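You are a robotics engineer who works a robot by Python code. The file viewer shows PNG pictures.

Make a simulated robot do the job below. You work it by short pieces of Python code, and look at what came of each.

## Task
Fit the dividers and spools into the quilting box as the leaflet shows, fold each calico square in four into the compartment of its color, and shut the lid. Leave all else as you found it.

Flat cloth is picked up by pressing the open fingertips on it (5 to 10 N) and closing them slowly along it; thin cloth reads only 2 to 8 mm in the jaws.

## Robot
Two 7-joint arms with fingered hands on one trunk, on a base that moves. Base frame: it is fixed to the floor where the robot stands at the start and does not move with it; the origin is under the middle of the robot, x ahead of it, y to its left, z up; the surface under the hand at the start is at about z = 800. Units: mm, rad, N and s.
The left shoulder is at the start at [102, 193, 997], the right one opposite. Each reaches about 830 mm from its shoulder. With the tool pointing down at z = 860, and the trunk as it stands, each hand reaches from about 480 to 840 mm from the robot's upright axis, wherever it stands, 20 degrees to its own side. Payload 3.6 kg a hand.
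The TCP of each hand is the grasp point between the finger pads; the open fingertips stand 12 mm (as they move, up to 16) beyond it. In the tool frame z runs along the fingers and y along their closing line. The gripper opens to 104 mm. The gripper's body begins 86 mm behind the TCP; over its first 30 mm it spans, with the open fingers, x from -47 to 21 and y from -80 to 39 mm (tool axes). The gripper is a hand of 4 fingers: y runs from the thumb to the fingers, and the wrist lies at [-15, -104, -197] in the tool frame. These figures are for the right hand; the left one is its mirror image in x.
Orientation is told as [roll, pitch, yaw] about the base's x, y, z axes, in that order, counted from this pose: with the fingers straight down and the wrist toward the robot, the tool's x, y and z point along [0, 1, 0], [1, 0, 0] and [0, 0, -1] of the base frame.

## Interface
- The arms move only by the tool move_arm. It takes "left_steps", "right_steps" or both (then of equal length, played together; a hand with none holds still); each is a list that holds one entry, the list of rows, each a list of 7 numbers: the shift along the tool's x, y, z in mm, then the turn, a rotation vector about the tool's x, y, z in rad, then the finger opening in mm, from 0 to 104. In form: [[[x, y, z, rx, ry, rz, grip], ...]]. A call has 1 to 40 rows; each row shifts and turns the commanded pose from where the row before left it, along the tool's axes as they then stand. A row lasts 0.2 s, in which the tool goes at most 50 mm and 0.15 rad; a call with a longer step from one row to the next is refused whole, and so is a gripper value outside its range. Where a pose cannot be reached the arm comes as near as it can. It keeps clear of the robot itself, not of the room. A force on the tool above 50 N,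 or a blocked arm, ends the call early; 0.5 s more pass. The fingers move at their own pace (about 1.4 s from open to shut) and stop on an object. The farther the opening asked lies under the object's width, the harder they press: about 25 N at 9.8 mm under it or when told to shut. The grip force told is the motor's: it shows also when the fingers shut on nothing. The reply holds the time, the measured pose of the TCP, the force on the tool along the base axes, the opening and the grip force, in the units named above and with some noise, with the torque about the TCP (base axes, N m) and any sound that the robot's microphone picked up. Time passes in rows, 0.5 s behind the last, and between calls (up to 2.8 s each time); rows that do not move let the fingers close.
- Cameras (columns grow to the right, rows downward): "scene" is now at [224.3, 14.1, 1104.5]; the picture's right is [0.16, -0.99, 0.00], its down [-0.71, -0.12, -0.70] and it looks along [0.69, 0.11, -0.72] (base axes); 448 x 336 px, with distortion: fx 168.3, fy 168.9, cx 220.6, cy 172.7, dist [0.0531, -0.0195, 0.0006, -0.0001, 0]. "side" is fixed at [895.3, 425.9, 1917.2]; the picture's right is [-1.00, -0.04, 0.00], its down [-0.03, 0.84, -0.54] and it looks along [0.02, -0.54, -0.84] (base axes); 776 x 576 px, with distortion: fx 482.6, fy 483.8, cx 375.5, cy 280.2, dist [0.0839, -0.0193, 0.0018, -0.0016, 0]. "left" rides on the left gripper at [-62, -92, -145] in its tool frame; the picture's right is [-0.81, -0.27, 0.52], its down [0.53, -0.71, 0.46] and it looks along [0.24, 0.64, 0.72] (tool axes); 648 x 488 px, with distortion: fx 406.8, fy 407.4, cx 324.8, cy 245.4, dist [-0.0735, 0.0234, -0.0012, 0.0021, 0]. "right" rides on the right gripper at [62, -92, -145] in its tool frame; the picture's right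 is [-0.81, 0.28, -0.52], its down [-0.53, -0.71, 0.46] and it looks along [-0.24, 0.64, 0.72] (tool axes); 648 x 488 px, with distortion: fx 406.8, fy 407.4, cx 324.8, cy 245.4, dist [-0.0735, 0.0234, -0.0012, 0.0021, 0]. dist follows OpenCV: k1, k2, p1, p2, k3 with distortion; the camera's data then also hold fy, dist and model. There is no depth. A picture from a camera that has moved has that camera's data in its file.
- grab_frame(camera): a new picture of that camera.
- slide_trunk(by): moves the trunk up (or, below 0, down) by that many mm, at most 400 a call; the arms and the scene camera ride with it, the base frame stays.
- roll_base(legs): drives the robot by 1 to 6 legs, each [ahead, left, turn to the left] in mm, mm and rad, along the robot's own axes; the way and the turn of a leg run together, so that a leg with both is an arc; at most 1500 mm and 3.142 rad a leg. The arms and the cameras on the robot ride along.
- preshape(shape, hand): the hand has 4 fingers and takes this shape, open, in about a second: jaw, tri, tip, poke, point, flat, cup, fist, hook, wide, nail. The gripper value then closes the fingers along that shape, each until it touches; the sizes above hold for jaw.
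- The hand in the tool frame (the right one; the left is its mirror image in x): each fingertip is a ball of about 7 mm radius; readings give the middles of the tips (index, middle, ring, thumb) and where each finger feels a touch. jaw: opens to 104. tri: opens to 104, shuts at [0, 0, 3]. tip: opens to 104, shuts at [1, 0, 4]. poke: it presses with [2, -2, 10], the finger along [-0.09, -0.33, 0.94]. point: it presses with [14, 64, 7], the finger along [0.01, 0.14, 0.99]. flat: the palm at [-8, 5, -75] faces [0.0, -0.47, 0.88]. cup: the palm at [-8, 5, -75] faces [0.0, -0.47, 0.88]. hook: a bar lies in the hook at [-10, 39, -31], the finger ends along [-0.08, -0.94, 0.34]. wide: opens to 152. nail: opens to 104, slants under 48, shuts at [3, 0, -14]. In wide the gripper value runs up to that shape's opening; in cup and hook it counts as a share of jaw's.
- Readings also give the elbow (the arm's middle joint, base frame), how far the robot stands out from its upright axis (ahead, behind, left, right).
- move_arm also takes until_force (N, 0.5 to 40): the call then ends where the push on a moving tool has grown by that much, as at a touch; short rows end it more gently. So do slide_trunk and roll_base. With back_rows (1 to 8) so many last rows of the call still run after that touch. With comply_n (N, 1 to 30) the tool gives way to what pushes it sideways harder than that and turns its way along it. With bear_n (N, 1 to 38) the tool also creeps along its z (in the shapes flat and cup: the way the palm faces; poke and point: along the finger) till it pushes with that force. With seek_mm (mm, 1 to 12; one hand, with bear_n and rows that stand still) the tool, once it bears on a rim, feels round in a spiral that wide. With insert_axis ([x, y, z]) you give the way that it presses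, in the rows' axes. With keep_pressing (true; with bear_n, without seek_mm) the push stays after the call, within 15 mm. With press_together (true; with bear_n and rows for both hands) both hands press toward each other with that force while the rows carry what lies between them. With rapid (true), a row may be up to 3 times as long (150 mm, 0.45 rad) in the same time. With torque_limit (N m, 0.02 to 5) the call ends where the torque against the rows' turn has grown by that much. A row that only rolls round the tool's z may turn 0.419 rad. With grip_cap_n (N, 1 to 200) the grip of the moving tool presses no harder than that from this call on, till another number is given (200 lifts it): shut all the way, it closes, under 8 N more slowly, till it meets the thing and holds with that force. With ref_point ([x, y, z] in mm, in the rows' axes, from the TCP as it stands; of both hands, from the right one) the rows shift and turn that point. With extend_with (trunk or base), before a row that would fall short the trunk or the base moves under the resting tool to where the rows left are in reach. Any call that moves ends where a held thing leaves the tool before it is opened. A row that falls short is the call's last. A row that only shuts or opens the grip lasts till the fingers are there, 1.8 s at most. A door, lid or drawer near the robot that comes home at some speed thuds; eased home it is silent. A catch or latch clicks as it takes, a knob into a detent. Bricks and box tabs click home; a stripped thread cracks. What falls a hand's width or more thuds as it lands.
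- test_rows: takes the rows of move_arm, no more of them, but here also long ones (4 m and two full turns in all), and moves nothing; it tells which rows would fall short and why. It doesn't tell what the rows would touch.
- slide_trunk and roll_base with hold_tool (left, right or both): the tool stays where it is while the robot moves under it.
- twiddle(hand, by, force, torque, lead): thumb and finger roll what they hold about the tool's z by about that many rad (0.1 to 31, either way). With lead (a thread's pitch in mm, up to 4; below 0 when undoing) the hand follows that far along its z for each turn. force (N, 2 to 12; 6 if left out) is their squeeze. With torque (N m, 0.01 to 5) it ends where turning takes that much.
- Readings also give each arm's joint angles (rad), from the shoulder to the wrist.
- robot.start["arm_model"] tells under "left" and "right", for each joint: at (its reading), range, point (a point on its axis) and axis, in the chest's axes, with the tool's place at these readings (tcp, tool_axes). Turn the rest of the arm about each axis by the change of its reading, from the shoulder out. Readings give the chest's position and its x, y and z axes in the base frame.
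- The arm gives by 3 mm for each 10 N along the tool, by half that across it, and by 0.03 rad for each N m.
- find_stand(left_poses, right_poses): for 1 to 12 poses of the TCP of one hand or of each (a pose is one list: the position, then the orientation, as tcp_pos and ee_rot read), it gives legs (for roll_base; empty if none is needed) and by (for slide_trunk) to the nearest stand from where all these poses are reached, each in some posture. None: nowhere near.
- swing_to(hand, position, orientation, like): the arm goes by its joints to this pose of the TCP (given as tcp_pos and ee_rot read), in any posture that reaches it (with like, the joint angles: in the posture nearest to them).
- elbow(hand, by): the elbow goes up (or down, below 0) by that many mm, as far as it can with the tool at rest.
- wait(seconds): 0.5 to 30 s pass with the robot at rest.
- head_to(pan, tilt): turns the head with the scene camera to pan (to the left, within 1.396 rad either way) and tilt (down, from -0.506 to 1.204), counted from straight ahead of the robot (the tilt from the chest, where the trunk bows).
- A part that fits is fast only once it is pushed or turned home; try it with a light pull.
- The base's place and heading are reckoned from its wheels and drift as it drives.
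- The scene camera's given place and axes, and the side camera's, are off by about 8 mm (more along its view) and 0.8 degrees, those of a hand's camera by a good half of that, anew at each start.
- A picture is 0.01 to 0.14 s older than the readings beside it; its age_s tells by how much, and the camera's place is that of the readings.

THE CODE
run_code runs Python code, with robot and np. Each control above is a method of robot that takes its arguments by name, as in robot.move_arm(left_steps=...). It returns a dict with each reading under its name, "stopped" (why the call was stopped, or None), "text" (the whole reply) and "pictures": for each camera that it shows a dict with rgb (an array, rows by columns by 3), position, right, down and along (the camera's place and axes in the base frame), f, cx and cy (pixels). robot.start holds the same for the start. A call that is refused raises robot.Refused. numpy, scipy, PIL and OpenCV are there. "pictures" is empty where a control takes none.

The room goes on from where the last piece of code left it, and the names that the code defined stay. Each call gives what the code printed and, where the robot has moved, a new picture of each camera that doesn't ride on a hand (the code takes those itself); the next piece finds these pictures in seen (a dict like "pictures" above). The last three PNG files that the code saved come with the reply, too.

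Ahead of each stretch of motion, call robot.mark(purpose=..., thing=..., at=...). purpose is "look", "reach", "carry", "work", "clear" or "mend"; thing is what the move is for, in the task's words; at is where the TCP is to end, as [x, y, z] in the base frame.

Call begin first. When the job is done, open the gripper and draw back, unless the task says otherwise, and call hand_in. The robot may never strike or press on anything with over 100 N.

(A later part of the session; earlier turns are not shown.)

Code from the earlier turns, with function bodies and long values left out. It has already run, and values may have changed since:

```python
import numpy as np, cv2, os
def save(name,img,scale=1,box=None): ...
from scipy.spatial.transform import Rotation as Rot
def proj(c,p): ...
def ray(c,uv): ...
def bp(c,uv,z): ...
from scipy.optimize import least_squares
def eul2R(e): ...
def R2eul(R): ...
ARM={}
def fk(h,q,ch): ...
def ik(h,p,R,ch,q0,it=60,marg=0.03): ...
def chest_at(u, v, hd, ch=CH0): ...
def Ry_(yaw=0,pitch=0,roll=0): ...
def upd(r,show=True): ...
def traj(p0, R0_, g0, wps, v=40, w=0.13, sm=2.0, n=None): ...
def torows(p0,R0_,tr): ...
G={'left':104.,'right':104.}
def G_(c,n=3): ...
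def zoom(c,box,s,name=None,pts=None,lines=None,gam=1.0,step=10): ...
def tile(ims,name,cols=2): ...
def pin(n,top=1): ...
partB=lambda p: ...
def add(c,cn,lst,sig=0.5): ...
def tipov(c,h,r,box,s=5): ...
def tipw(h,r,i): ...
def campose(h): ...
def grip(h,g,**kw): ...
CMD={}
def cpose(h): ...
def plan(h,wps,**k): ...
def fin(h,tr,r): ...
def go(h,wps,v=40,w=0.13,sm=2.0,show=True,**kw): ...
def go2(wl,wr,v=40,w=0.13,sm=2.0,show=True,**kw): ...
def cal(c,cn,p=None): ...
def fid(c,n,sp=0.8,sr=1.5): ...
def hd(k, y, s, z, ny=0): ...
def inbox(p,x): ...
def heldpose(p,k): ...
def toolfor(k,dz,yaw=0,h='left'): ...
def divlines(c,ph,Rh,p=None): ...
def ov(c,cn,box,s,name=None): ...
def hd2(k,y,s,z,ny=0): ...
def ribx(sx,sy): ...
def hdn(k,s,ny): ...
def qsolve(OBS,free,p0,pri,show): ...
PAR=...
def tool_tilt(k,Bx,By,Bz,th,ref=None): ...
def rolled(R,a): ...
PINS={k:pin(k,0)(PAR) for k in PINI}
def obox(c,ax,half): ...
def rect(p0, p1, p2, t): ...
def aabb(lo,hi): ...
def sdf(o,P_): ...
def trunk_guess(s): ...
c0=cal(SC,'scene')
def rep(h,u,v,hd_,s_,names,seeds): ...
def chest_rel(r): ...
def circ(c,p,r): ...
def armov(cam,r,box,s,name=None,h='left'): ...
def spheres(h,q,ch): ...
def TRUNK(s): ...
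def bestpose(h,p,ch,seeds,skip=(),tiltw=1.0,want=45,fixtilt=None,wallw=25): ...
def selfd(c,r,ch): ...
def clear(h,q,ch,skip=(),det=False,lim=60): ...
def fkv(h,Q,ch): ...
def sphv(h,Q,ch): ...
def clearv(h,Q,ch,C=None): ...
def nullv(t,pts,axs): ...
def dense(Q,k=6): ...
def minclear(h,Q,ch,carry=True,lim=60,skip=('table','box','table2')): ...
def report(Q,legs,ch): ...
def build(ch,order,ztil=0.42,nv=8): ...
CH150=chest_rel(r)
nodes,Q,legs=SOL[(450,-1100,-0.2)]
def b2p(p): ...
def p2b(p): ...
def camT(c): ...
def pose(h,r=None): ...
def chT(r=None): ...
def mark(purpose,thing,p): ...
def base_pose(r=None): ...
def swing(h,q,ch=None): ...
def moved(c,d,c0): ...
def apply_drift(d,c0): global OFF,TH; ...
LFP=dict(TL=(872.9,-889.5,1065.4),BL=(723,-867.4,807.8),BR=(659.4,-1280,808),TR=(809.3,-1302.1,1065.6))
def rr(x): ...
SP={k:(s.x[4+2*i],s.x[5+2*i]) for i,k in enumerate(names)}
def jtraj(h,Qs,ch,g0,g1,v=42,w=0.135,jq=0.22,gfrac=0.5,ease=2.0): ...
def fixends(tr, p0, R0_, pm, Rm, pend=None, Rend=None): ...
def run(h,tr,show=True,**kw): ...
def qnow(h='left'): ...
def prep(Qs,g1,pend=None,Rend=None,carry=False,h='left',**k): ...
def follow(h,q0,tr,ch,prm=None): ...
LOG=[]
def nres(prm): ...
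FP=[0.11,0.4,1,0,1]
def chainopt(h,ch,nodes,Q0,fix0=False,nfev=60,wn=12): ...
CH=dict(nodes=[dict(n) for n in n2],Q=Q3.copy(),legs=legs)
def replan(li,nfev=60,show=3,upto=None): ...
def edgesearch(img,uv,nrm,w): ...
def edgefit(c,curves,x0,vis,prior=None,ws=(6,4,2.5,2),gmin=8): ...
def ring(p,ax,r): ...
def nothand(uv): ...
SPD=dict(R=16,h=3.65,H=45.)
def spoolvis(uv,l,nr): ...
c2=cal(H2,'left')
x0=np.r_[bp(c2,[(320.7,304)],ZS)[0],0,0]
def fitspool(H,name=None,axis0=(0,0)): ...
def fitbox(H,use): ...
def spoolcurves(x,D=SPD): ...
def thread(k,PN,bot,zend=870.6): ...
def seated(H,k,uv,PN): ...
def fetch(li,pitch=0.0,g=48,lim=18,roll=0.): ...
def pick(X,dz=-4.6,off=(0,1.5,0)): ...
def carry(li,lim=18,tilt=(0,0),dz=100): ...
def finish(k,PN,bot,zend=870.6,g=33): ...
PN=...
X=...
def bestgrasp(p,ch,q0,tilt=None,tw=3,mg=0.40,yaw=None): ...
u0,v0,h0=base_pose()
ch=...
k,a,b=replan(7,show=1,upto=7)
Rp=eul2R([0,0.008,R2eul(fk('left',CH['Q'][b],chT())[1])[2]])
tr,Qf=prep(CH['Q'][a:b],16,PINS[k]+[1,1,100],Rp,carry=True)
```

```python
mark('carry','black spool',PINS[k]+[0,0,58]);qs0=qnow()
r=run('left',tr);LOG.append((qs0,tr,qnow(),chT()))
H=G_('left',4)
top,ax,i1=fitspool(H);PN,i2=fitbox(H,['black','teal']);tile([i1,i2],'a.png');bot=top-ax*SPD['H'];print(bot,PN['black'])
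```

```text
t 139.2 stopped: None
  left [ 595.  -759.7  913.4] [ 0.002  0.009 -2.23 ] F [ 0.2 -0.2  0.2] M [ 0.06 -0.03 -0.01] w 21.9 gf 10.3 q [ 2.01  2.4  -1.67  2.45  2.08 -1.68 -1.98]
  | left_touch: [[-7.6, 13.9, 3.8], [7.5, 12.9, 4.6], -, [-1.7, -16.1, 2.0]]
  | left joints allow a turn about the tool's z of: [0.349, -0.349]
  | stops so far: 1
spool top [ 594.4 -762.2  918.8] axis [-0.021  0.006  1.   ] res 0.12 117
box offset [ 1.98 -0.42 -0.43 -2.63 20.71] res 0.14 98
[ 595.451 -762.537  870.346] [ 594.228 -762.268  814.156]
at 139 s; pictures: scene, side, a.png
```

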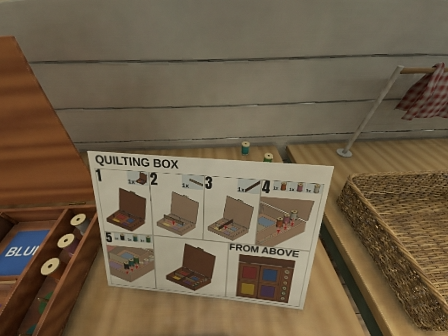

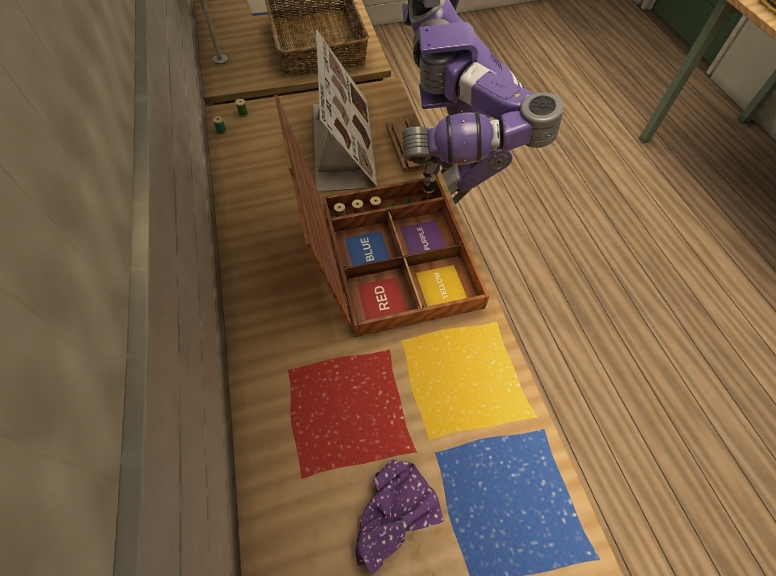

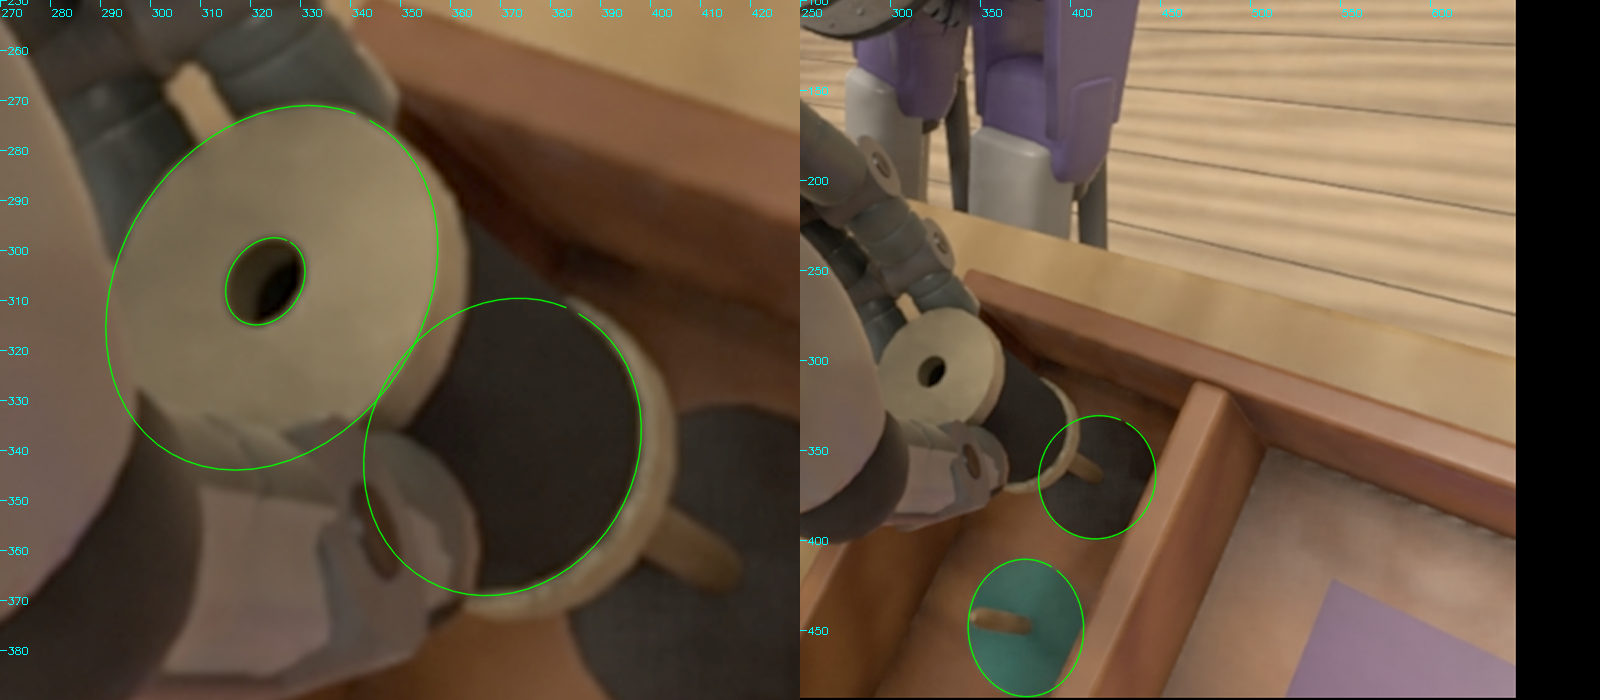

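```python
print(finish('black',PN,bot+[-0.3,0,0],zend=872.5,g=31))
FP=[0.2,0.4,1,0,1]
u0,v0,h0=base_pose();i8=legs[8][2]
OPT={}
for hd_,s_ in [(-0.36,150),(-0.45,150),(-0.36,190),(-0.45,190)]:
    f=(s_-150)/40;cr=(CH150[0]+f*np.array([-7,0,39]),Rot.from_euler('y',0.527-0.043*f).as_matrix());ch=chest_at(u0,v0,hd_,cr)
    nd=[dict(n) for n in CH['nodes'][i8+3:]];nd[0]=dict();Qs=CH['Q'][i8+3:].copy()
    for n in nd:
        if n.get('tilt') is not None and n['tilt'][0]>0.3: n['tilt']=np.array([0.45,0.0])
    Qs,c=chainopt('left',ch,nd,Qs,nfev=80);lg=[(k,kind,max(a-i8-3,0),b-i8-3) for k,kind,a,b in legs[8:]]
    print(hd_,s_,round(c,1));report(Qs,lg,ch);OPT[hd_,s_]=(nd,Qs,lg)
```

```text
shift [-0.9  0.3  0. ]
  (cmd reset; off by [ 0.5  0.6 19.5] )
t 141.2 stopped: stopped in row 8 (left hand): the force on the tool changed by as much as was asked; the commanded pose now lies on the row's line, as far along as the tool got
  left [ 592.9 -760.3  892. ] [ 0.     0.009 -2.23 ] F [-0.4 -0.4 -0.5] M [0.   0.01 0.  ] w 21.8 gf 13.5 q [ 2.    2.39 -1.76  2.44  2.   -1.62 -2.02]
  | left_touch: [[-7.9, 14.0, 3.7], [6.2, 12.2, 3.8], -, [-0.9, -15.1, 3.3]]
  | left joints allow a turn about the tool's z of: [0.349, -0.524]
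  | stops so far: 1
  | stopped in row 8 (left hand): the force on the tool changed by as much as was asked; the commanded pose now lies on the row's line, as far along as the tool got
False
-0.36 150 40.9
  teal fetch [ 0.46 -0.01 -1.31] [ 2.21  0.27 -2.34  0.95  1.98 -0.29 -0.48] {'leaf': (30, 42, 18), 'wall': (19, 37, 9), 'marg': 0.09}
  teal carry [ 0.44 -0.01 -2.82] [ 1.96  2.4  -1.85  2.22  2.06 -1.66 -2.88] {'leaf': (30, 0, 18), 'lid': (34, 26, 15), 'wall': (8, 6, 10), 'box': (31, 66, 1), 'marg': 0.11}
  green fetch [ 0.   -0.   -0.82] [ 2.21  0.17 -2.24  1.    1.78 -0.49  0.41] {'leaf': (34, 60, 18), 'gap': (35, 13, 7), 'marg': 0.12}
  green carry [-0. -0. -2.] [ 2.13  2.33 -1.83  2.2   2.04 -1.54 -1.83] {'leaf': (34, 0, 18), 'lid': (34, 28, 15), 'box': (32, 66, 1), 'marg': 0.21}
-0.45 150 46.9
  teal fetch [ 0.46 -0.   -1.37] [ 2.22  0.45 -2.28  1.05  1.92 -0.3  -0.54] {'leaf': (37, 42, 18), 'wall': (19, 38, 9), 'marg': 0.14}
  teal carry [ 0.43 -0.02 -2.87] [ 1.93  2.51 -1.87  2.2   2.04 -1.68 -2.96] {'leaf': (37, 0, 18), 'lid': (33, 26, 15), 'wall': (8, 4, 10), 'box': (32, 66, 1), 'marg': -0.01}
  green fetch [ 0.   -0.   -0.99] [ 2.23  0.33 -2.23  1.07  1.93 -0.46  0.12] {'leaf': (42, 60, 18), 'lid': (37, 39, 18), 'gap': (19, 12, 7), 'marg': 0.02}
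  green carry [-0.   -0.   -2.41] [ 1.89  2.31 -1.76  2.21  2.04 -1.55 -2.17] {'leaf': (42, 0, 18), 'lid': (38, 28, 15), 'box': (32, 66, 1), 'marg': 0.2}
-0.36 190 36.7
  teal fetch [ 0.46 -0.01 -1.27] [ 2.03  0.23 -2.26  0.8   1.92 -0.3  -0.49] {'leaf': (28, 42, 18), 'wall': (18, 36, 1), 'marg': 0.13}
  teal carry [ 0.44 -0.   -2.77] [ 2.01  2.37 -2.01  2.16  1.98 -1.59 -2.86] {'leaf': (28, 0, 18), 'lid': (33, 25, 15), 'wall': (8, 4, 10), 'box': (31, 66, 1), 'marg': 0.14}
  green fetch [ 0.   -0.   -0.79] [ 2.06  0.13 -2.2   0.87  1.74 -0.48  0.4 ] {'leaf': (37, 60, 18), 'marg': 0.15}
  green carry [-0.   -0.   -1.97] [ 2.15  2.3  -2.    2.15  1.96 -1.45 -1.84] {'leaf': (37, 0, 18), 'box': (32, 66, 1), 'marg': 0.22}
-0.45 190 662.2
  teal fetch [ 0.45  0.   -1.36] [ 2.05  0.41 -2.22  0.92  1.95 -0.29 -0.63] {'leaf': (38, 42, 18), 'wall': (19, 39, 9), 'marg': 0.19}
  teal carry [ 0.43 -0.01 -2.82] [ 1.96  2.47 -2.01  2.15  1.97 -1.6  -2.94] {'leaf': (38, 0, 18), 'lid': (34, 27, 15), 'wall': (8, 3, 10), 'box': (32, 66, 1), 'marg': 0.03}
  green fetch [ 0.   -0.   -0.99] [ 2.06  0.3  -2.17  0.95  1.94 -0.45  0.02] {'leaf': (43, 60, 18), 'lid': (44, 37, 18), 'gap': (34, 13, 7), 'marg': 0.06}
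  green carry [-0.08  0.07 -0.3 ] [ 1.43  2.6  -2.12  2.44  2.33 -0.06 -1.05] {'leaf': (43, 0, 18), 'lid': (41, 26, 15), 'box': (29, 66, 1), 'marg': -0.23}
at 141 s; pictures: scene, side, b.png
```

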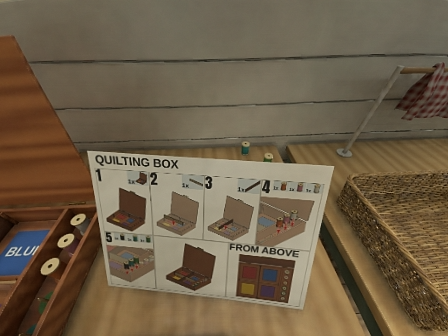

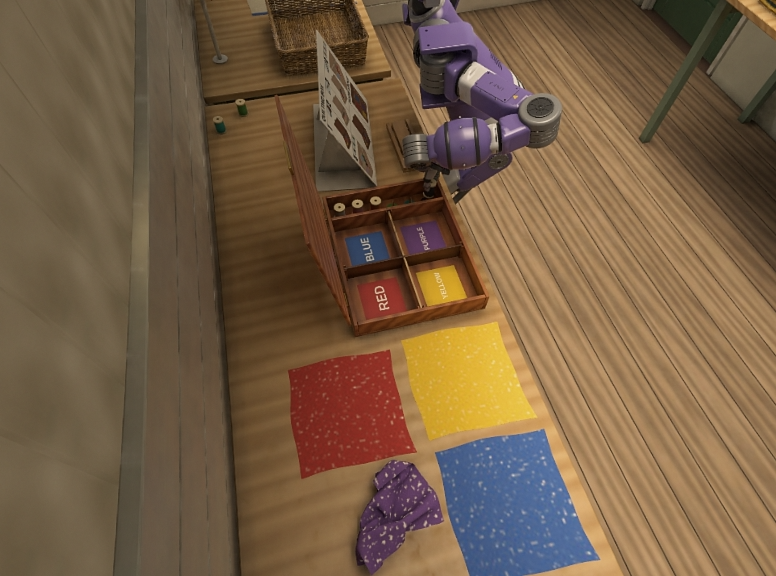

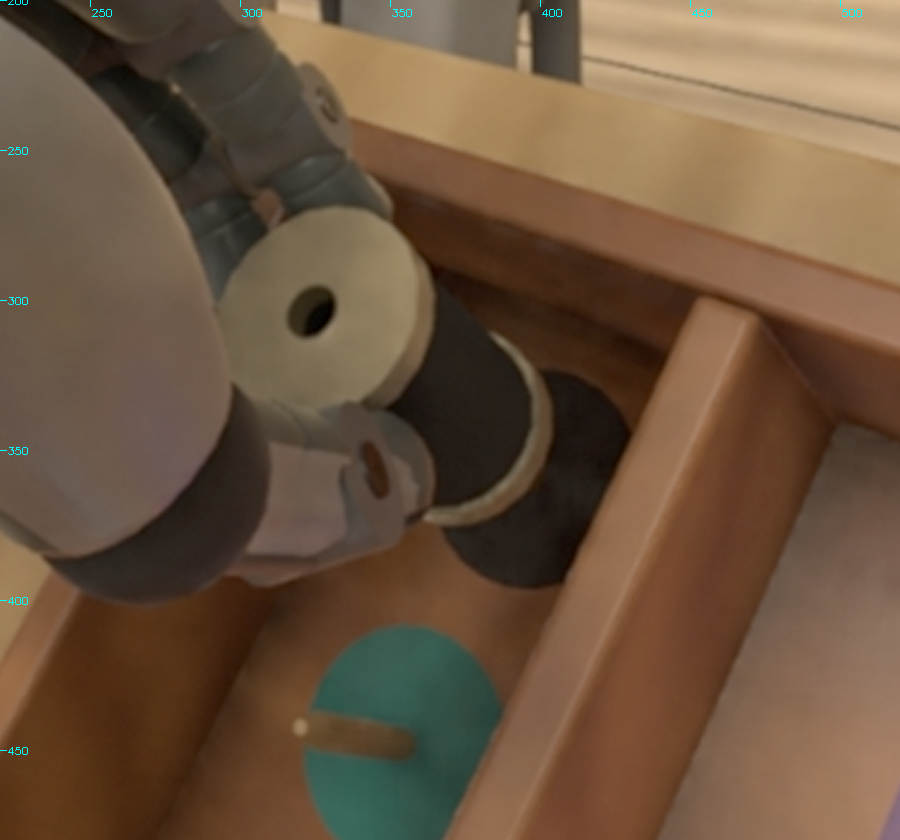

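```python
H=G_('left',4)
top,ax,i1=fitspool(H);PN,i2=fitbox(H,['black','teal']);tile([i1,i2],'a.png');bot=top-ax*SPD['H'];print(bot,PN['black'],PN['teal'])
c=cal(H,'left');print('teal tip',bp(c,[(320,442.3)],PN['teal'][2]+33.6))
```

```text
spool top [ 590.7 -759.9  896.4] axis [-0.055  0.018  0.998] res 0.12 118
box offset [ 1.37  1.09 -1.5  -0.25 20.73] res 0.11 70
[ 593.409 -760.738  848.082] [ 593.624 -761.082  813.082] [ 647.588 -760.957  813.082]
teal tip [[ 647.849 -761.514  846.682]]
at 141 s; pictures: a.png
```

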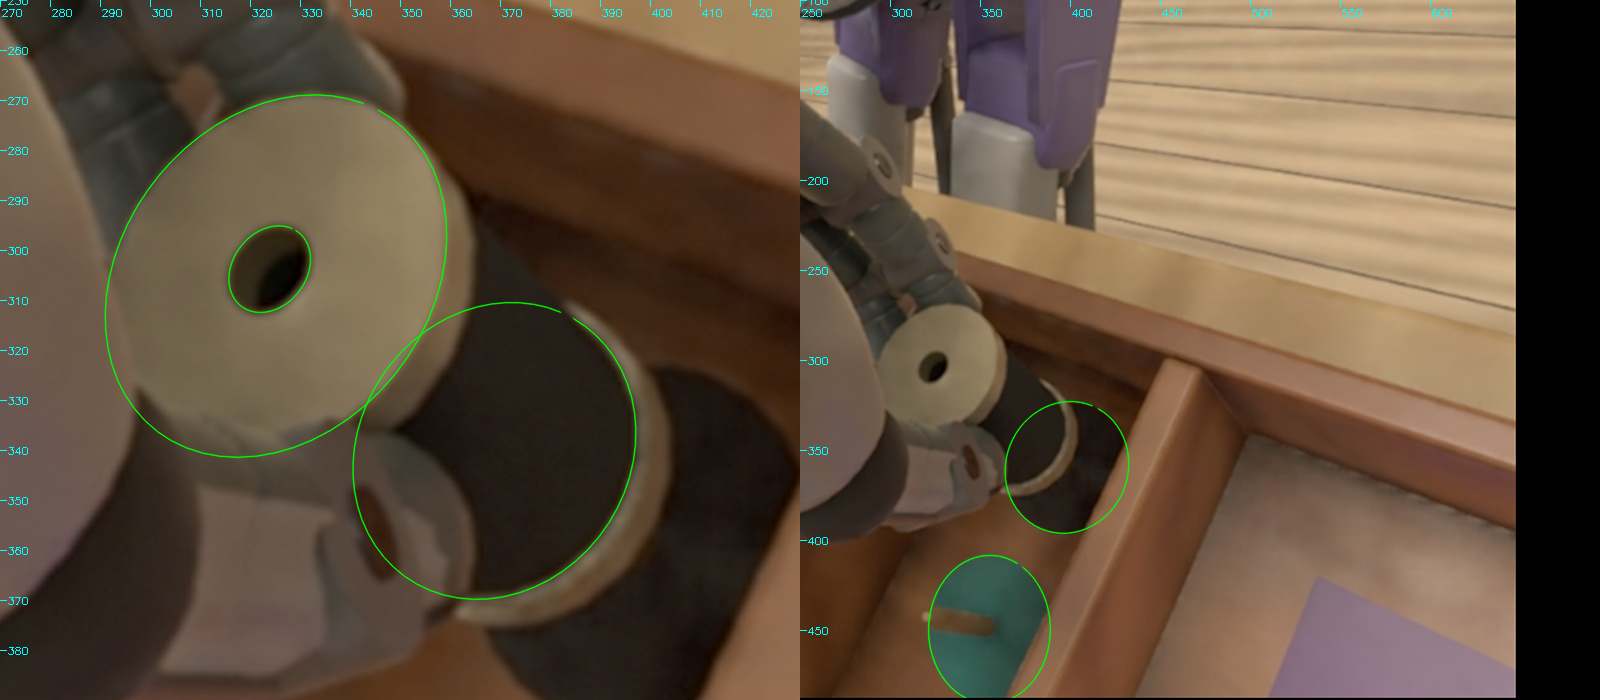

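```python
p,R=cpose('left');pe=p+[2.0,-0.9,-19.5]
r=go('left',[(p+[1.6,-0.7,-2],None,None,2),(pe,None,None,4)],sm=1,until_force=5)
def letgo(k,PN,g=33):
    mark('clear',k+' spool',cpose('left')[0]);r=grip('left',g)
    H=G_('left',3);c=cal(H,'left')
    x,tg,e=edgefit(c,lambda y:spoolcurves(np.r_[y,0,0])[:2],PN[k]+[0,0,49],lambda uv,l,nr:nothand(uv),ws=(7,4,2))
    print(k,'top rel pin foot',(x-PN[k]).round(1),e)
    zoom(H,(220,200,520,480),3,'b.png',lines=[proj(c,q) for q in spoolcurves(np.r_[x,0,0])[:2]],gam=.7,step=50)
if not r['stopped']: letgo('black',PN,31)
else: zoom(G_('left',3),(220,200,520,480),3,'b.png',gam=.7,step=50)
```

```text
t 143.0 stopped: None
  left [ 594.7 -760.3  871.1] [ 0.     0.008 -2.23 ] F [-0.1 -0.6 -0.6] M [-0.03  0.02  0.  ] w 21.9 gf 10.4 q [ 1.99  2.36 -1.84  2.43  1.95 -1.56 -2.02]
  | left_touch: [[-8.4, 14.1, 4.1], [7.0, 11.4, 3.5], -, [-0.9, -16.1, 3.4]]
  | left joints allow a turn about the tool's z of: [0.524, -1.047]
  | stops so far: 1
t 144.3 stopped: None
  left [ 595.  -760.3  871.3] [ 0.     0.009 -2.23 ] F [-0.4  0.2 -0.2] M [-0.03  0.02  0.03] w 30.7 gf 0.2 q [ 1.99  2.36 -1.84  2.43  1.95 -1.56 -2.02]
  | left joints allow a turn about the tool's z of: [0.524, -1.047]
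  | stops so far: 1
  tips [[-9.3, 22.9, 4.2], [8.6, 22.2, 4.3], [24.5, -6.9, -57.8], [-0.6, -23.7, 3.8]]
black top rel pin foot [-0.  -0.8 48.3] 0.10040093837682093
at 144 s; pictures: scene, side, b.png
```

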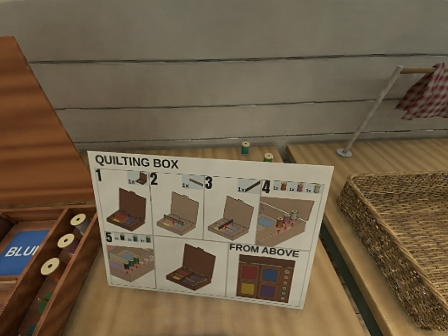

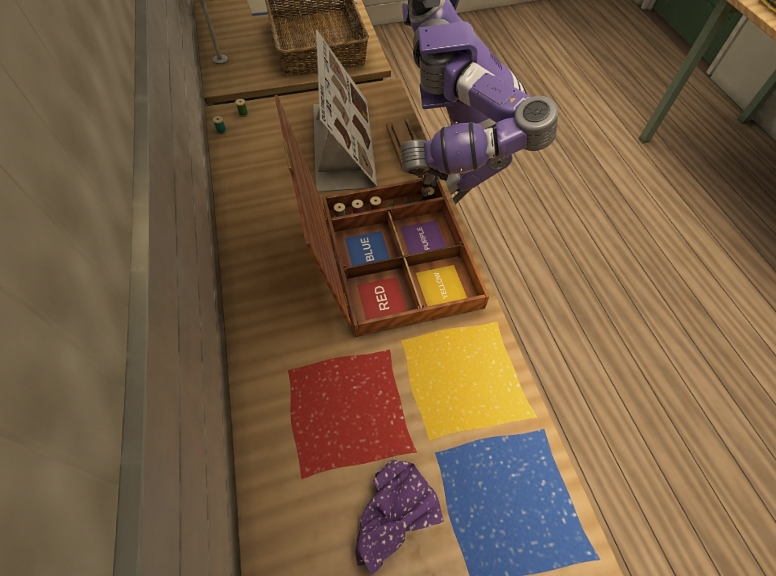

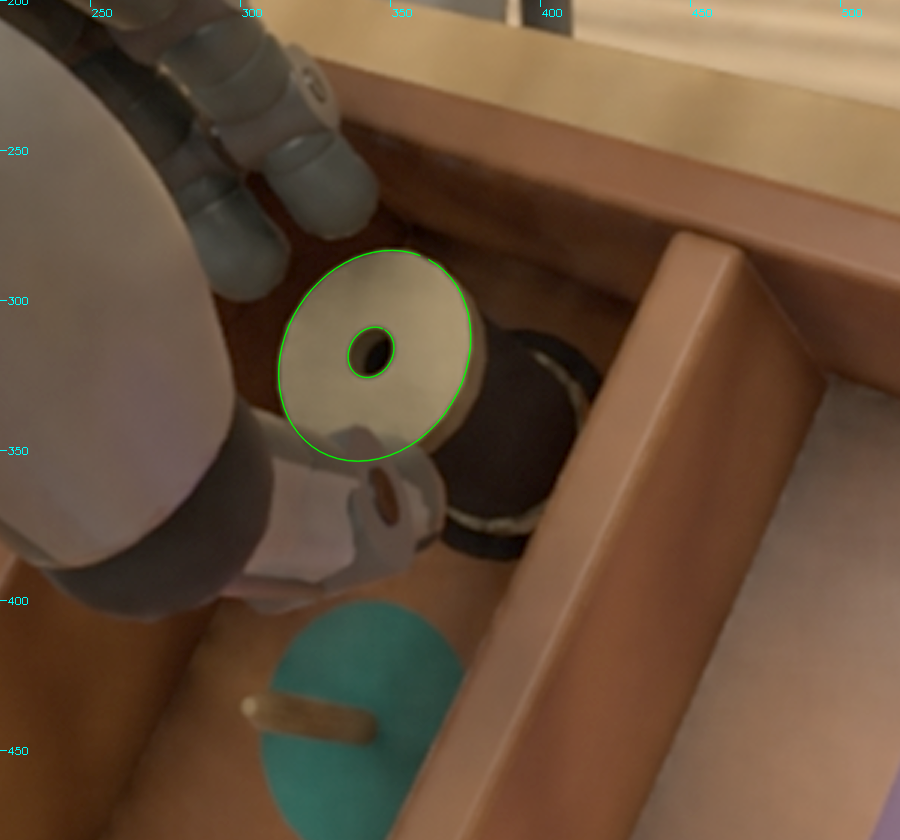

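```python
p,R=cpose('left')
mark('clear','black spool',p+[10,0,60])
go('left',[(p+[0,0,30],None,None,25),(p+[10,0,60],None,40)])
mark('reach','teal spool',(*SP['teal'],846))
r=upd(robot.slide_trunk(by=40),False);CMD.clear();print(chest_rel(r)[0],r['stopped'])
r=upd(robot.roll_base(legs=[[0,0,-0.18]]));CMD.clear();print(base_pose())
C_={c:G_(c,4) for c in ['left','right','scene']};save('a.png',C_['left']['rgb'],1.5);save('b.png',C_['scene']['rgb'],3);save('c.png',C_['right']['rgb'],1.5)
```

```text
t 145.5 stopped: None
  left [ 605.5 -763.7  931.4] [ 0.     0.009 -2.23 ] F [ 0.4  0.1 -0.5] M [0.02 0.   0.  ] w 37.4 gf 0.1 q [ 2.01  2.37 -1.6   2.45  2.13 -1.7  -1.93]
  | left joints allow a turn about the tool's z of: [0.349, -0.524]
  | stops so far: 1
[  47.735    0.214 1189.9  ] None
t 147.9 stopped: None
  left [ 659.3 -795.7  971.5] [-0.002  0.008 -2.403] F [0.4 0.1 0.3] M [-0.   -0.01 -0.04] w 37.6 gf 0.0 q [ 1.45  2.37 -1.4   2.43  2.26 -1.4  -2.14]
  right [  720.6 -1614.5  1317.9] [ 0.383  0.071 -0.485] F [-0.5 -0.2  0.9] M [-0.01 -0.02 -0.01] w 103.7 gf 0.1 q [ 2.32  1.05 -0.7   1.29 -1.66  2.01 -2.62]
  | stops so far: 1
(np.float64(432.45759400868934), np.float64(-1086.4145686208703), np.float64(-0.38433364898699923))
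at 148 s; pictures: scene, side, a.png, b.png, c.png
```

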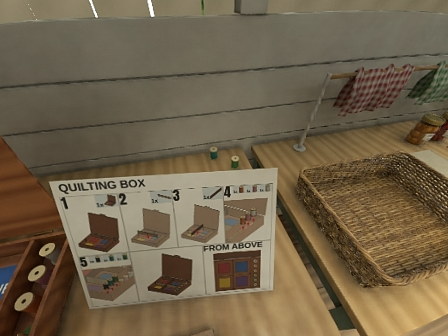

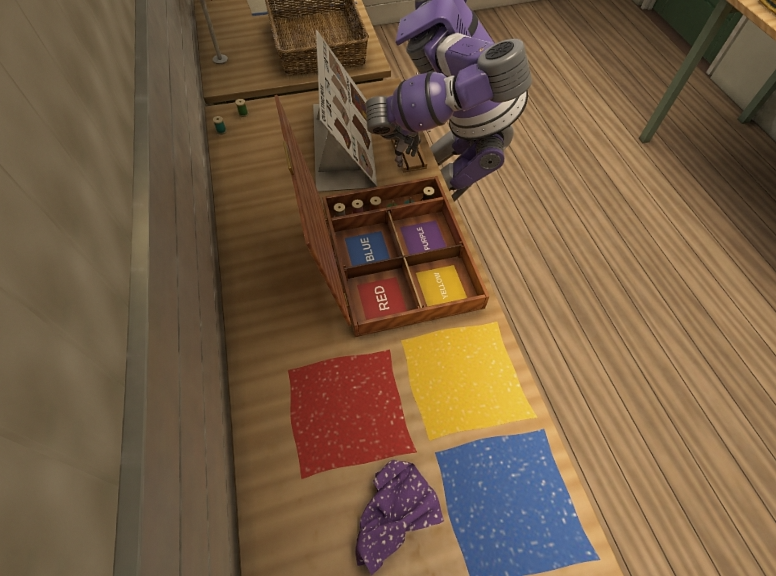

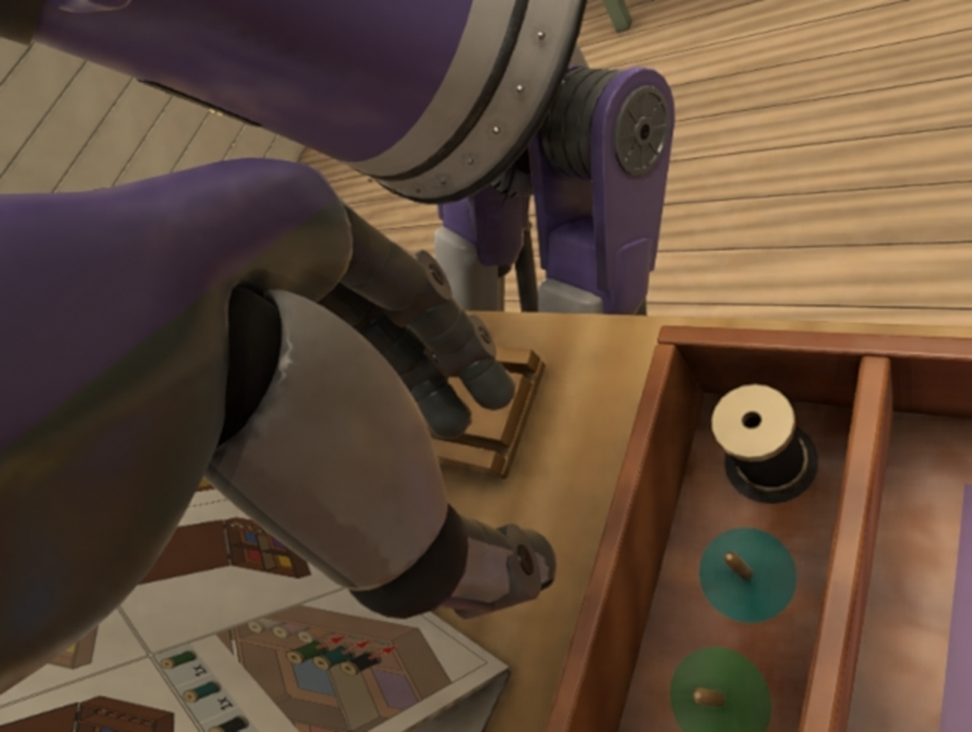

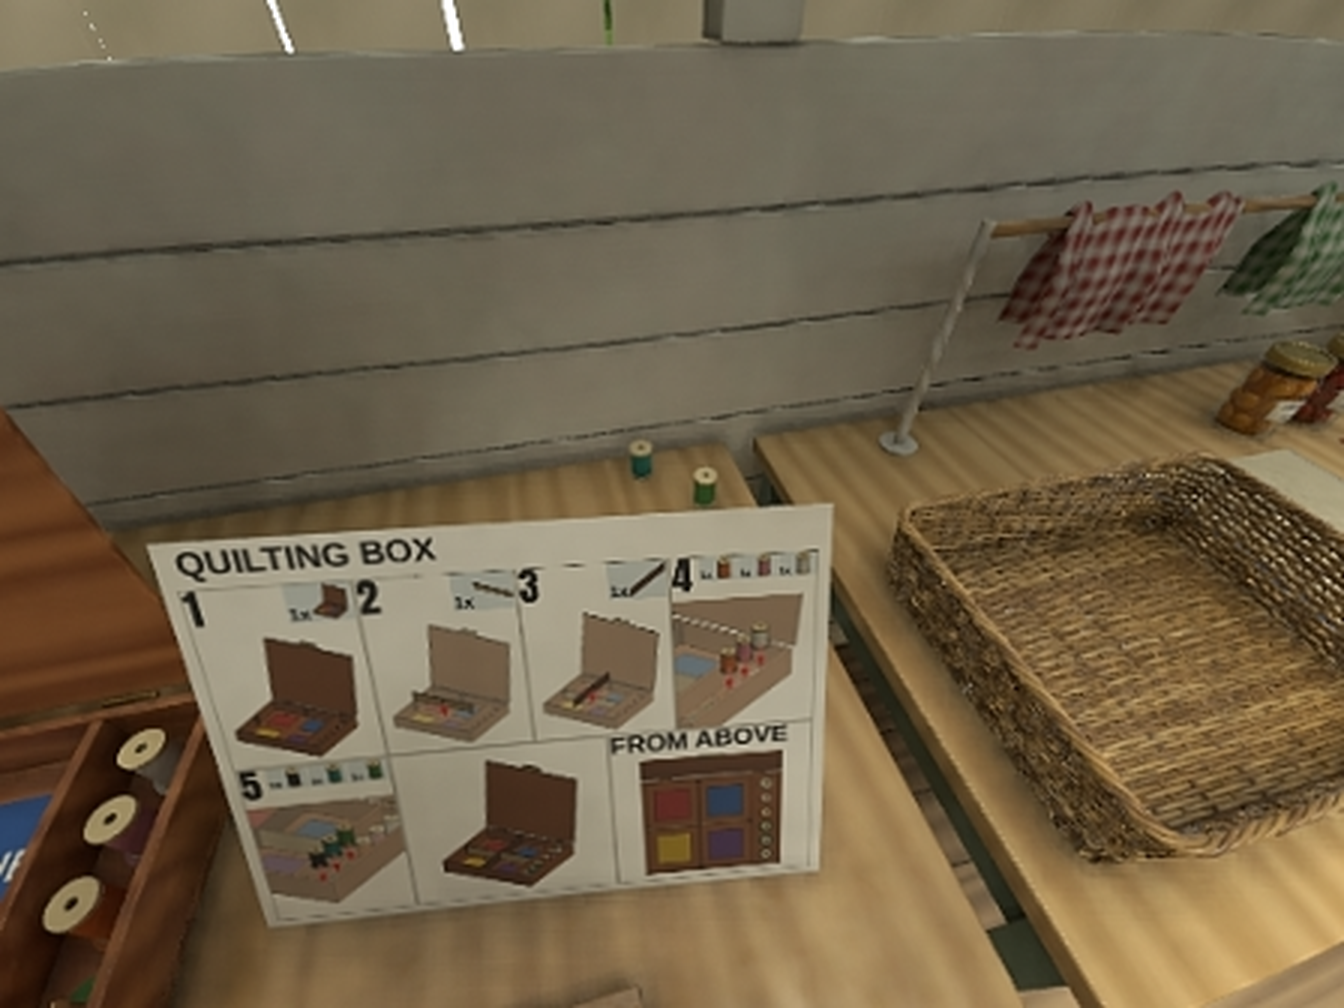

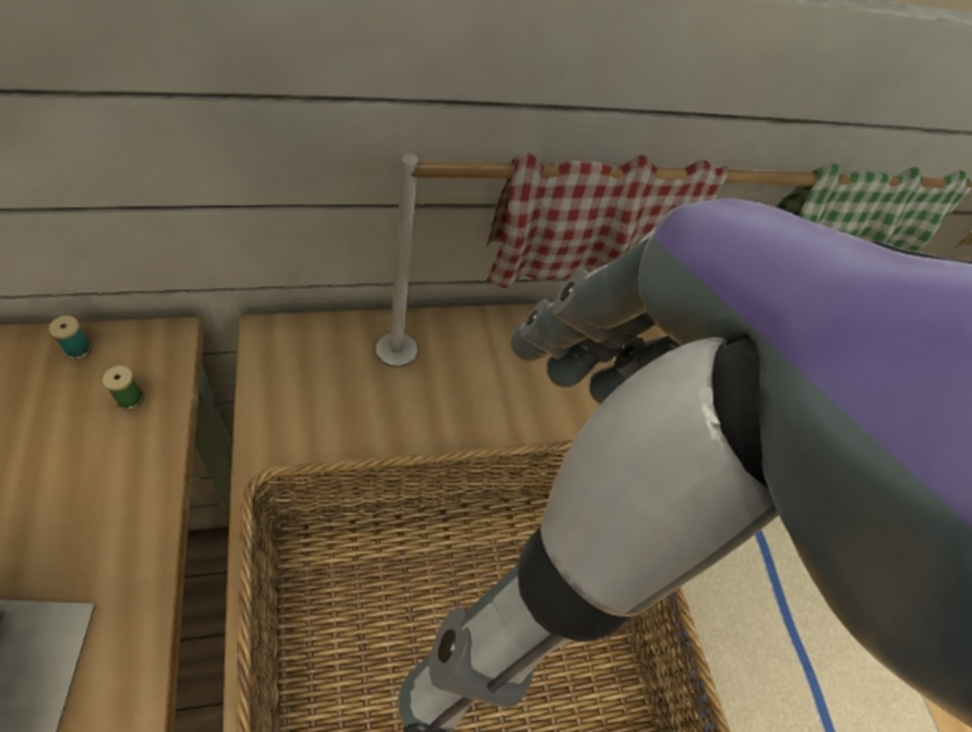

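```python
c0_=np.array([*base_pose()[:2],0])
SP['teal']=(1174.2,-1240);SP['green']=(1094,-1313.5)
ob=[('scene',LFP['TL'],(48.8,181.3),1),('scene',LFP['TR'],(277.3,168),1),('scene',LFP['BL'],(90,308.3),1),('scene',LFP['BR'],(272.5,289.8),1),
('scene',(*SP['teal'],851),(213.3,148.3),.7),('scene',(*SP['green'],851),(234.8,158),.7),('right',(*SP['teal'],851),(41.7,216.3),1),('right',(*SP['green'],851),(78,251),1),
('left',pin('teal')(PAR)+[1.5,0,0],(486.7,371.7),1.5),('left',pin('green')(PAR)+[1.5,0,0],(466.3,463),1.5),('left',PINS['black']+[1.5,0,49],(501,279.7),1.5)]
s_=least_squares(lambda d:np.concatenate([(proj(moved(cal(C_[cn],cn),d,c0_),p)[0]-uv)/s for cn,p,uv,s in ob]),np.zeros(3));print(s_.x.round(1),s_.fun.round(1))
CC={k:moved(cal(v,k),s_.x,c0_) for k,v in C_.items()};apply_drift(s_.x,c0_);print(base_pose())
def uz(obs):
    A_=[];b_=[]
    for c,uv in obs:
        d=ray(c,[uv])[0];n=np.array([-d[2],d[0]]);n/=np.linalg.norm(n);A_.append(n);b_.append(n@c['position'][[0,2]])
    return np.linalg.lstsq(np.array(A_),np.array(b_),rcond=None)[0]
print('wall lines',uz([(CC['right'],(100,138.7)),(c0,(200,68.7)),(CC['scene'],(200,114.3))]),uz([(CC['right'],(100,63.7)),(c0,(200,35.7)),(CC['scene'],(200,73.5))]))
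print('table back edge',bp(CC['right'],[(100,212.3),(10,216)],803))
nd,Qs,lg=OPT[-0.36,190];nd=[dict(n) for n in nd];Qs=Qs.copy();Qs[0]=qnow()
for k,kind,a,b in lg:
    if kind=='fetch':
        for j,dz in ((b-1,62),(b,0),(b+1,62)): nd[j]['p']=np.array([*SP[k],846.+dz])
Qs,c=chainopt('left',chT(),nd,Qs,fix0=True,nfev=100);print(c);report(Qs,lg,chT())
```

```text
[-0.4 -1.5  0. ] [ 1.4  0.  -0.9 -0.3  0.2  0.5  0.2  0.2 -0.3  0.9  0.   0.2 -0.9  1.2 -0.9  0.7  0.1 -0.2 -0.4  0.9 -0.6 -0.1]
(np.float64(432.0479595490523), np.float64(-1087.9169212061804), np.float64(-0.384294056583755))
wall lines [1449.616  823.255] [1477.092  992.542]
table back edge [[ 1220.415 -1324.086   803.   ]
 [ 1221.313 -1157.678   803.   ]]
74.58148379807487
  teal fetch [ 0.46 -0.   -1.29] [ 2.02  0.27 -2.25  0.81  1.99 -0.3  -0.59] {'leaf': (-25, 2, 9), 'wedge': (0, 2, 9), 'lid': (31, 20, 15), 'wall': (18, 36, 1), 'gap': (6, 2, 9), 'marg': 0.08}
  teal carry [ 0.44 -0.01 -2.77] [ 1.99  2.39 -2.01  2.14  1.99 -1.59 -2.88] {'leaf': (29, 0, 18), 'lid': (33, 26, 15), 'wall': (7, 4, 10), 'box': (31, 66, 1), 'marg': 0.12}
  green fetch [ 0.   -0.   -0.86] [ 2.04  0.17 -2.21  0.87  1.85 -0.46  0.23] {'leaf': (37, 60, 18), 'marg': 0.13}
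  green carry [-0.   -0.   -2.02] [ 2.09  2.3  -1.98  2.13  1.98 -1.45 -1.9 ] {'leaf': (37, 0, 18), 'lid': (33, 26, 15), 'box': (32, 66, 1), 'marg': 0.22}
at 148 s; pictures: none, as the robot has not moved
```

```python
nd,Qs0,lg0=OPT[-0.36,190];ch=chT()
print(fkv('left',Qs0[:8],ch)[0].round(0).tolist())
qf,_=ik('left',np.array([720,-880,1100.]),Ry_(-1.9,-0.4),ch,qnow());qv,_=ik('left',np.array([860,-1060,1170.]),Ry_(-1.4,-0.4),ch,Qs[3])
ks=np.array([qnow(),qf,qv,Qs[6]]);pre=np.array([[np.interp(f,range(4),ks[:,j]) for j in range(7)] for f in np.linspace(0,3,11)[:-1]])
Qs=np.r_[pre,Qs[6:]];nd=[dict() for _ in range(10)]+[dict(n) for n in nd[6:]];lg=[(k,kind,a+4 if a else 0,b+4) for k,kind,a,b in lg0]
for k,kind,a,b in lg:
    if kind=='fetch':
        for j,dz in ((b-1,62),(b,0),(b+1,62)): nd[j]['p']=np.array([*SP[k],846.+dz])
Qs,c=chainopt('left',ch,nd,Qs,fix0=True,nfev=100);print(c);report(Qs,lg,ch)
CH=dict(nodes=nd,Q=Qs);legs=lg
k,kind,a,b=legs[0]
Rg=eul2R([0.46,0.0,R2eul(fk('left',Qs[b],ch)[1])[2]]);G['left']=40
tr,Qf=prep(Qs[a:b],46,np.array([*SP[k],905.])-[6,0,0],Rg)
dn=traj(tr[-1][0],Rg,46,[((*SP[k],846),None,None)],v=25)
for prm in ([0.11,0.4,1,0,1],[0.3,0.4,1,0,1],[0.8,0.4,1,0,1]):
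    Qx,e=follow('left',qnow(),tr+dn,ch,prm);print(prm,minclear('left',Qx,ch,False,50),Qx[-1].round(2))
print([x[0].round(0).tolist() for x in tr])
```

```text
[[1141.0, -1251.0, 919.0], [1142.0, -1252.0, 919.0], [1144.0, -1253.0, 918.0], [1147.0, -1256.0, 916.0], [1153.0, -1259.0, 916.0], [1159.0, -1263.0, 915.0], [1169.0, -1262.0, 917.0], [1169.0, -1262.0, 855.0]]
46.24537560257651
  teal fetch [ 0.46 -0.   -1.27] [ 2.01  0.28 -2.23  0.81  1.87 -0.31 -0.46] {'leaf': (28, 66, 18), 'lid': (30, 40, 14), 'wall': (17, 60, 1), 'marg': 0.08}
  teal carry [ 0.44 -0.01 -2.77] [ 1.99  2.39 -2.01  2.14  1.99 -1.59 -2.88] {'leaf': (28, 0, 18), 'lid': (33, 26, 15), 'wall': (7, 4, 10), 'box': (31, 66, 1), 'marg': 0.12}
  green fetch [ 0.   -0.   -0.85] [ 2.04  0.17 -2.21  0.87  1.84 -0.46  0.25] {'leaf': (37, 60, 18), 'marg': 0.13}
  green carry [-0.   -0.   -2.02] [ 2.09  2.3  -1.98  2.13  1.98 -1.45 -1.9 ] {'leaf': (37, 0, 18), 'lid': (37, 26, 15), 'box': (32, 66, 1), 'marg': 0.22}
27 rows; sim {'leaf': (47, 14, 9), 'lid': (36, 15, 14), 'wall': (24, 26, 1), 'marg': 0.1} err 0.1 end dq [-0.03  0.05  0.11  0.05 -0.28 -0.04  0.19]
   every row is in reach
[0.11, 0.4, 1, 0, 1] {'leaf': (18, 31, 18), 'lid': (33, 16, 15), 'wall': (18, 31, 1), 'gap': (46, 22, 18), 'marg': 0.1} [ 1.97  0.3  -2.1   0.8   1.74 -0.37 -0.45]
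[0.3, 0.4, 1, 0, 1] {'leaf': (19, 31, 18), 'lid': (37, 15, 14), 'wall': (18, 31, 1), 'marg': 0.1} [ 1.97  0.29 -2.12  0.8   1.76 -0.36 -0.45]
[0.8, 0.4, 1, 0, 1] {'leaf': (19, 31, 18), 'lid': (37, 15, 14), 'wall': (18, 31, 1), 'marg': 0.1} [ 1.97  0.3  -2.11  0.8   1.75 -0.36 -0.45]
[[663.0, -799.0, 974.0], [673.0, -803.0, 981.0], [689.0, -810.0, 992.0], [706.0, -819.0, 1006.0], [723.0, -833.0, 1022.0], [740.0, -847.0, 1040.0], [756.0, -861.0, 1059.0], [774.0, -875.0, 1078.0], [794.0, -895.0, 1100.0], [814.0, -923.0, 1123.0], [832.0, -957.0, 1140.0], [849.0, -995.0, 1144.0], [866.0, -1033.0, 1139.0], [882.0, -1070.0, 1127.0], [897.0, -1106.0, 1112.0], [915.0, -1138.0, 1092.0], [939.0, -1164.0, 1070.0], [967.0, -1185.0, 1047.0], [999.0, -1202.0, 1025.0], [1033.0, -1216.0, 1005.0], [1067.0, -1226.0, 984.0], [1098.0, -1232.0, 957.0], [1122.0, -1238.0, 924.0], [1138.0, -1240.0, 905.0], [1153.0, -1240.0, 900.0], [1164.0, -1240.0, 903.0], [1168.0, -1240.0, 905.0]]
at 148 s; pictures: scene, side
```

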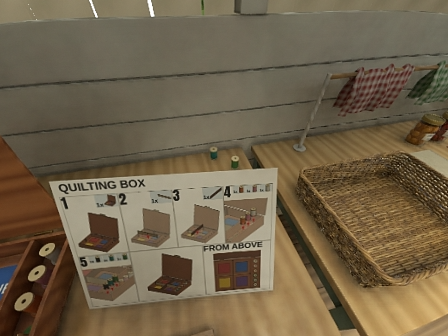

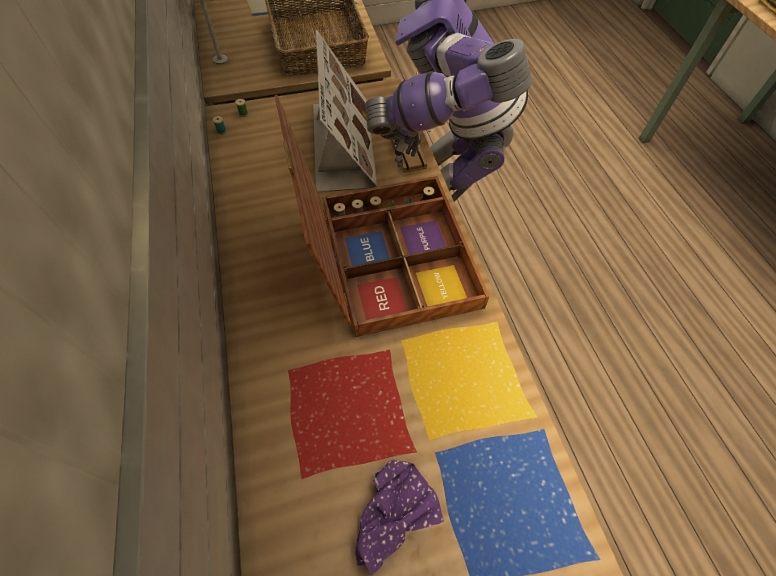

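```python
import inspect, time
names=[k for k,v in list(globals().items()) if inspect.isfunction(v)]
S_=G_('side',3);C_=G_('scene',3)
zoom(S_,(0,0,776,576),1.5,'a.png',step=50);zoom(C_,(0,0,448,336),2.5,'b.png',step=50)
print(len(tr),tr[0][0].round(1),tr[-1][0].round(1),R2eul(tr[-1][1]).round(2),[round(t[2]) for t in tr])
print(pose('left')[0].round(1),cpose('left')[0].round(1),G)
Qf,e=follow('left',qnow(),tr,chT());print(minclear('left',Qf,chT(),False,60),e)
print(np.array([t[0] for t in tr]).round(0))
print(SPD, x0, c2['position'])
```

```text
27 [ 662.6 -798.7  973.7] [ 1168.2 -1240.    905. ] [ 0.46  0.   -1.27] [40, 41, 41, 42, 42, 43, 43, 44, 44, 44, 45, 45, 46, 46, 46, 46, 46, 46, 46, 46, 46, 46, 46, 46, 46, 46, 46]
[ 658.9 -797.2  971.5] [ 658.9 -797.2  971.5] {'left': 40, 'right': 104.0}
{'leaf': (47, 14, 9), 'lid': (36, 15, 14), 'wall': (24, 26, 1), 'marg': 0.1} 0.1458607160419964
[[  663.  -799.   974.]
 [  673.  -803.   981.]
 [  689.  -810.   992.]
 [  706.  -819.  1006.]
 [  723.  -833.  1022.]
 [  740.  -847.  1040.]
 [  756.  -861.  1059.]
 [  774.  -875.  1078.]
 [  794.  -895.  1100.]
 [  814.  -923.  1123.]
 [  832.  -957.  1140.]
 [  849.  -995.  1144.]
 [  866. -1033.  1139.]
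 [  882. -1070.  1127.]
 [  897. -1106.  1112.]
 [  915. -1138.  1092.]
 [  939. -1164.  1070.]
 [  967. -1185.  1047.]
 [  999. -1202.  1025.]
 [ 1033. -1216.  1005.]
 [ 1067. -1226.   984.]
 [ 1098. -1232.   957.]
 [ 1122. -1238.   924.]
 [ 1138. -1240.   905.]
 [ 1153. -1240.   900.]
 [ 1164. -1240.   903.]
 [ 1168. -1240.   905.]]
{'R': np.float64(16.051627592500445), 'h': np.float64(3.844822479279069), 'H': np.float64(48.439539423115086), 'Ht': np.float64(45.439539423115086), 'Rt': 15.2} [ 1011.037 -1070.181   851.446     0.        0.   ] [1019.477 -964.076  986.711]
at 148 s; pictures: a.png, b.png
```

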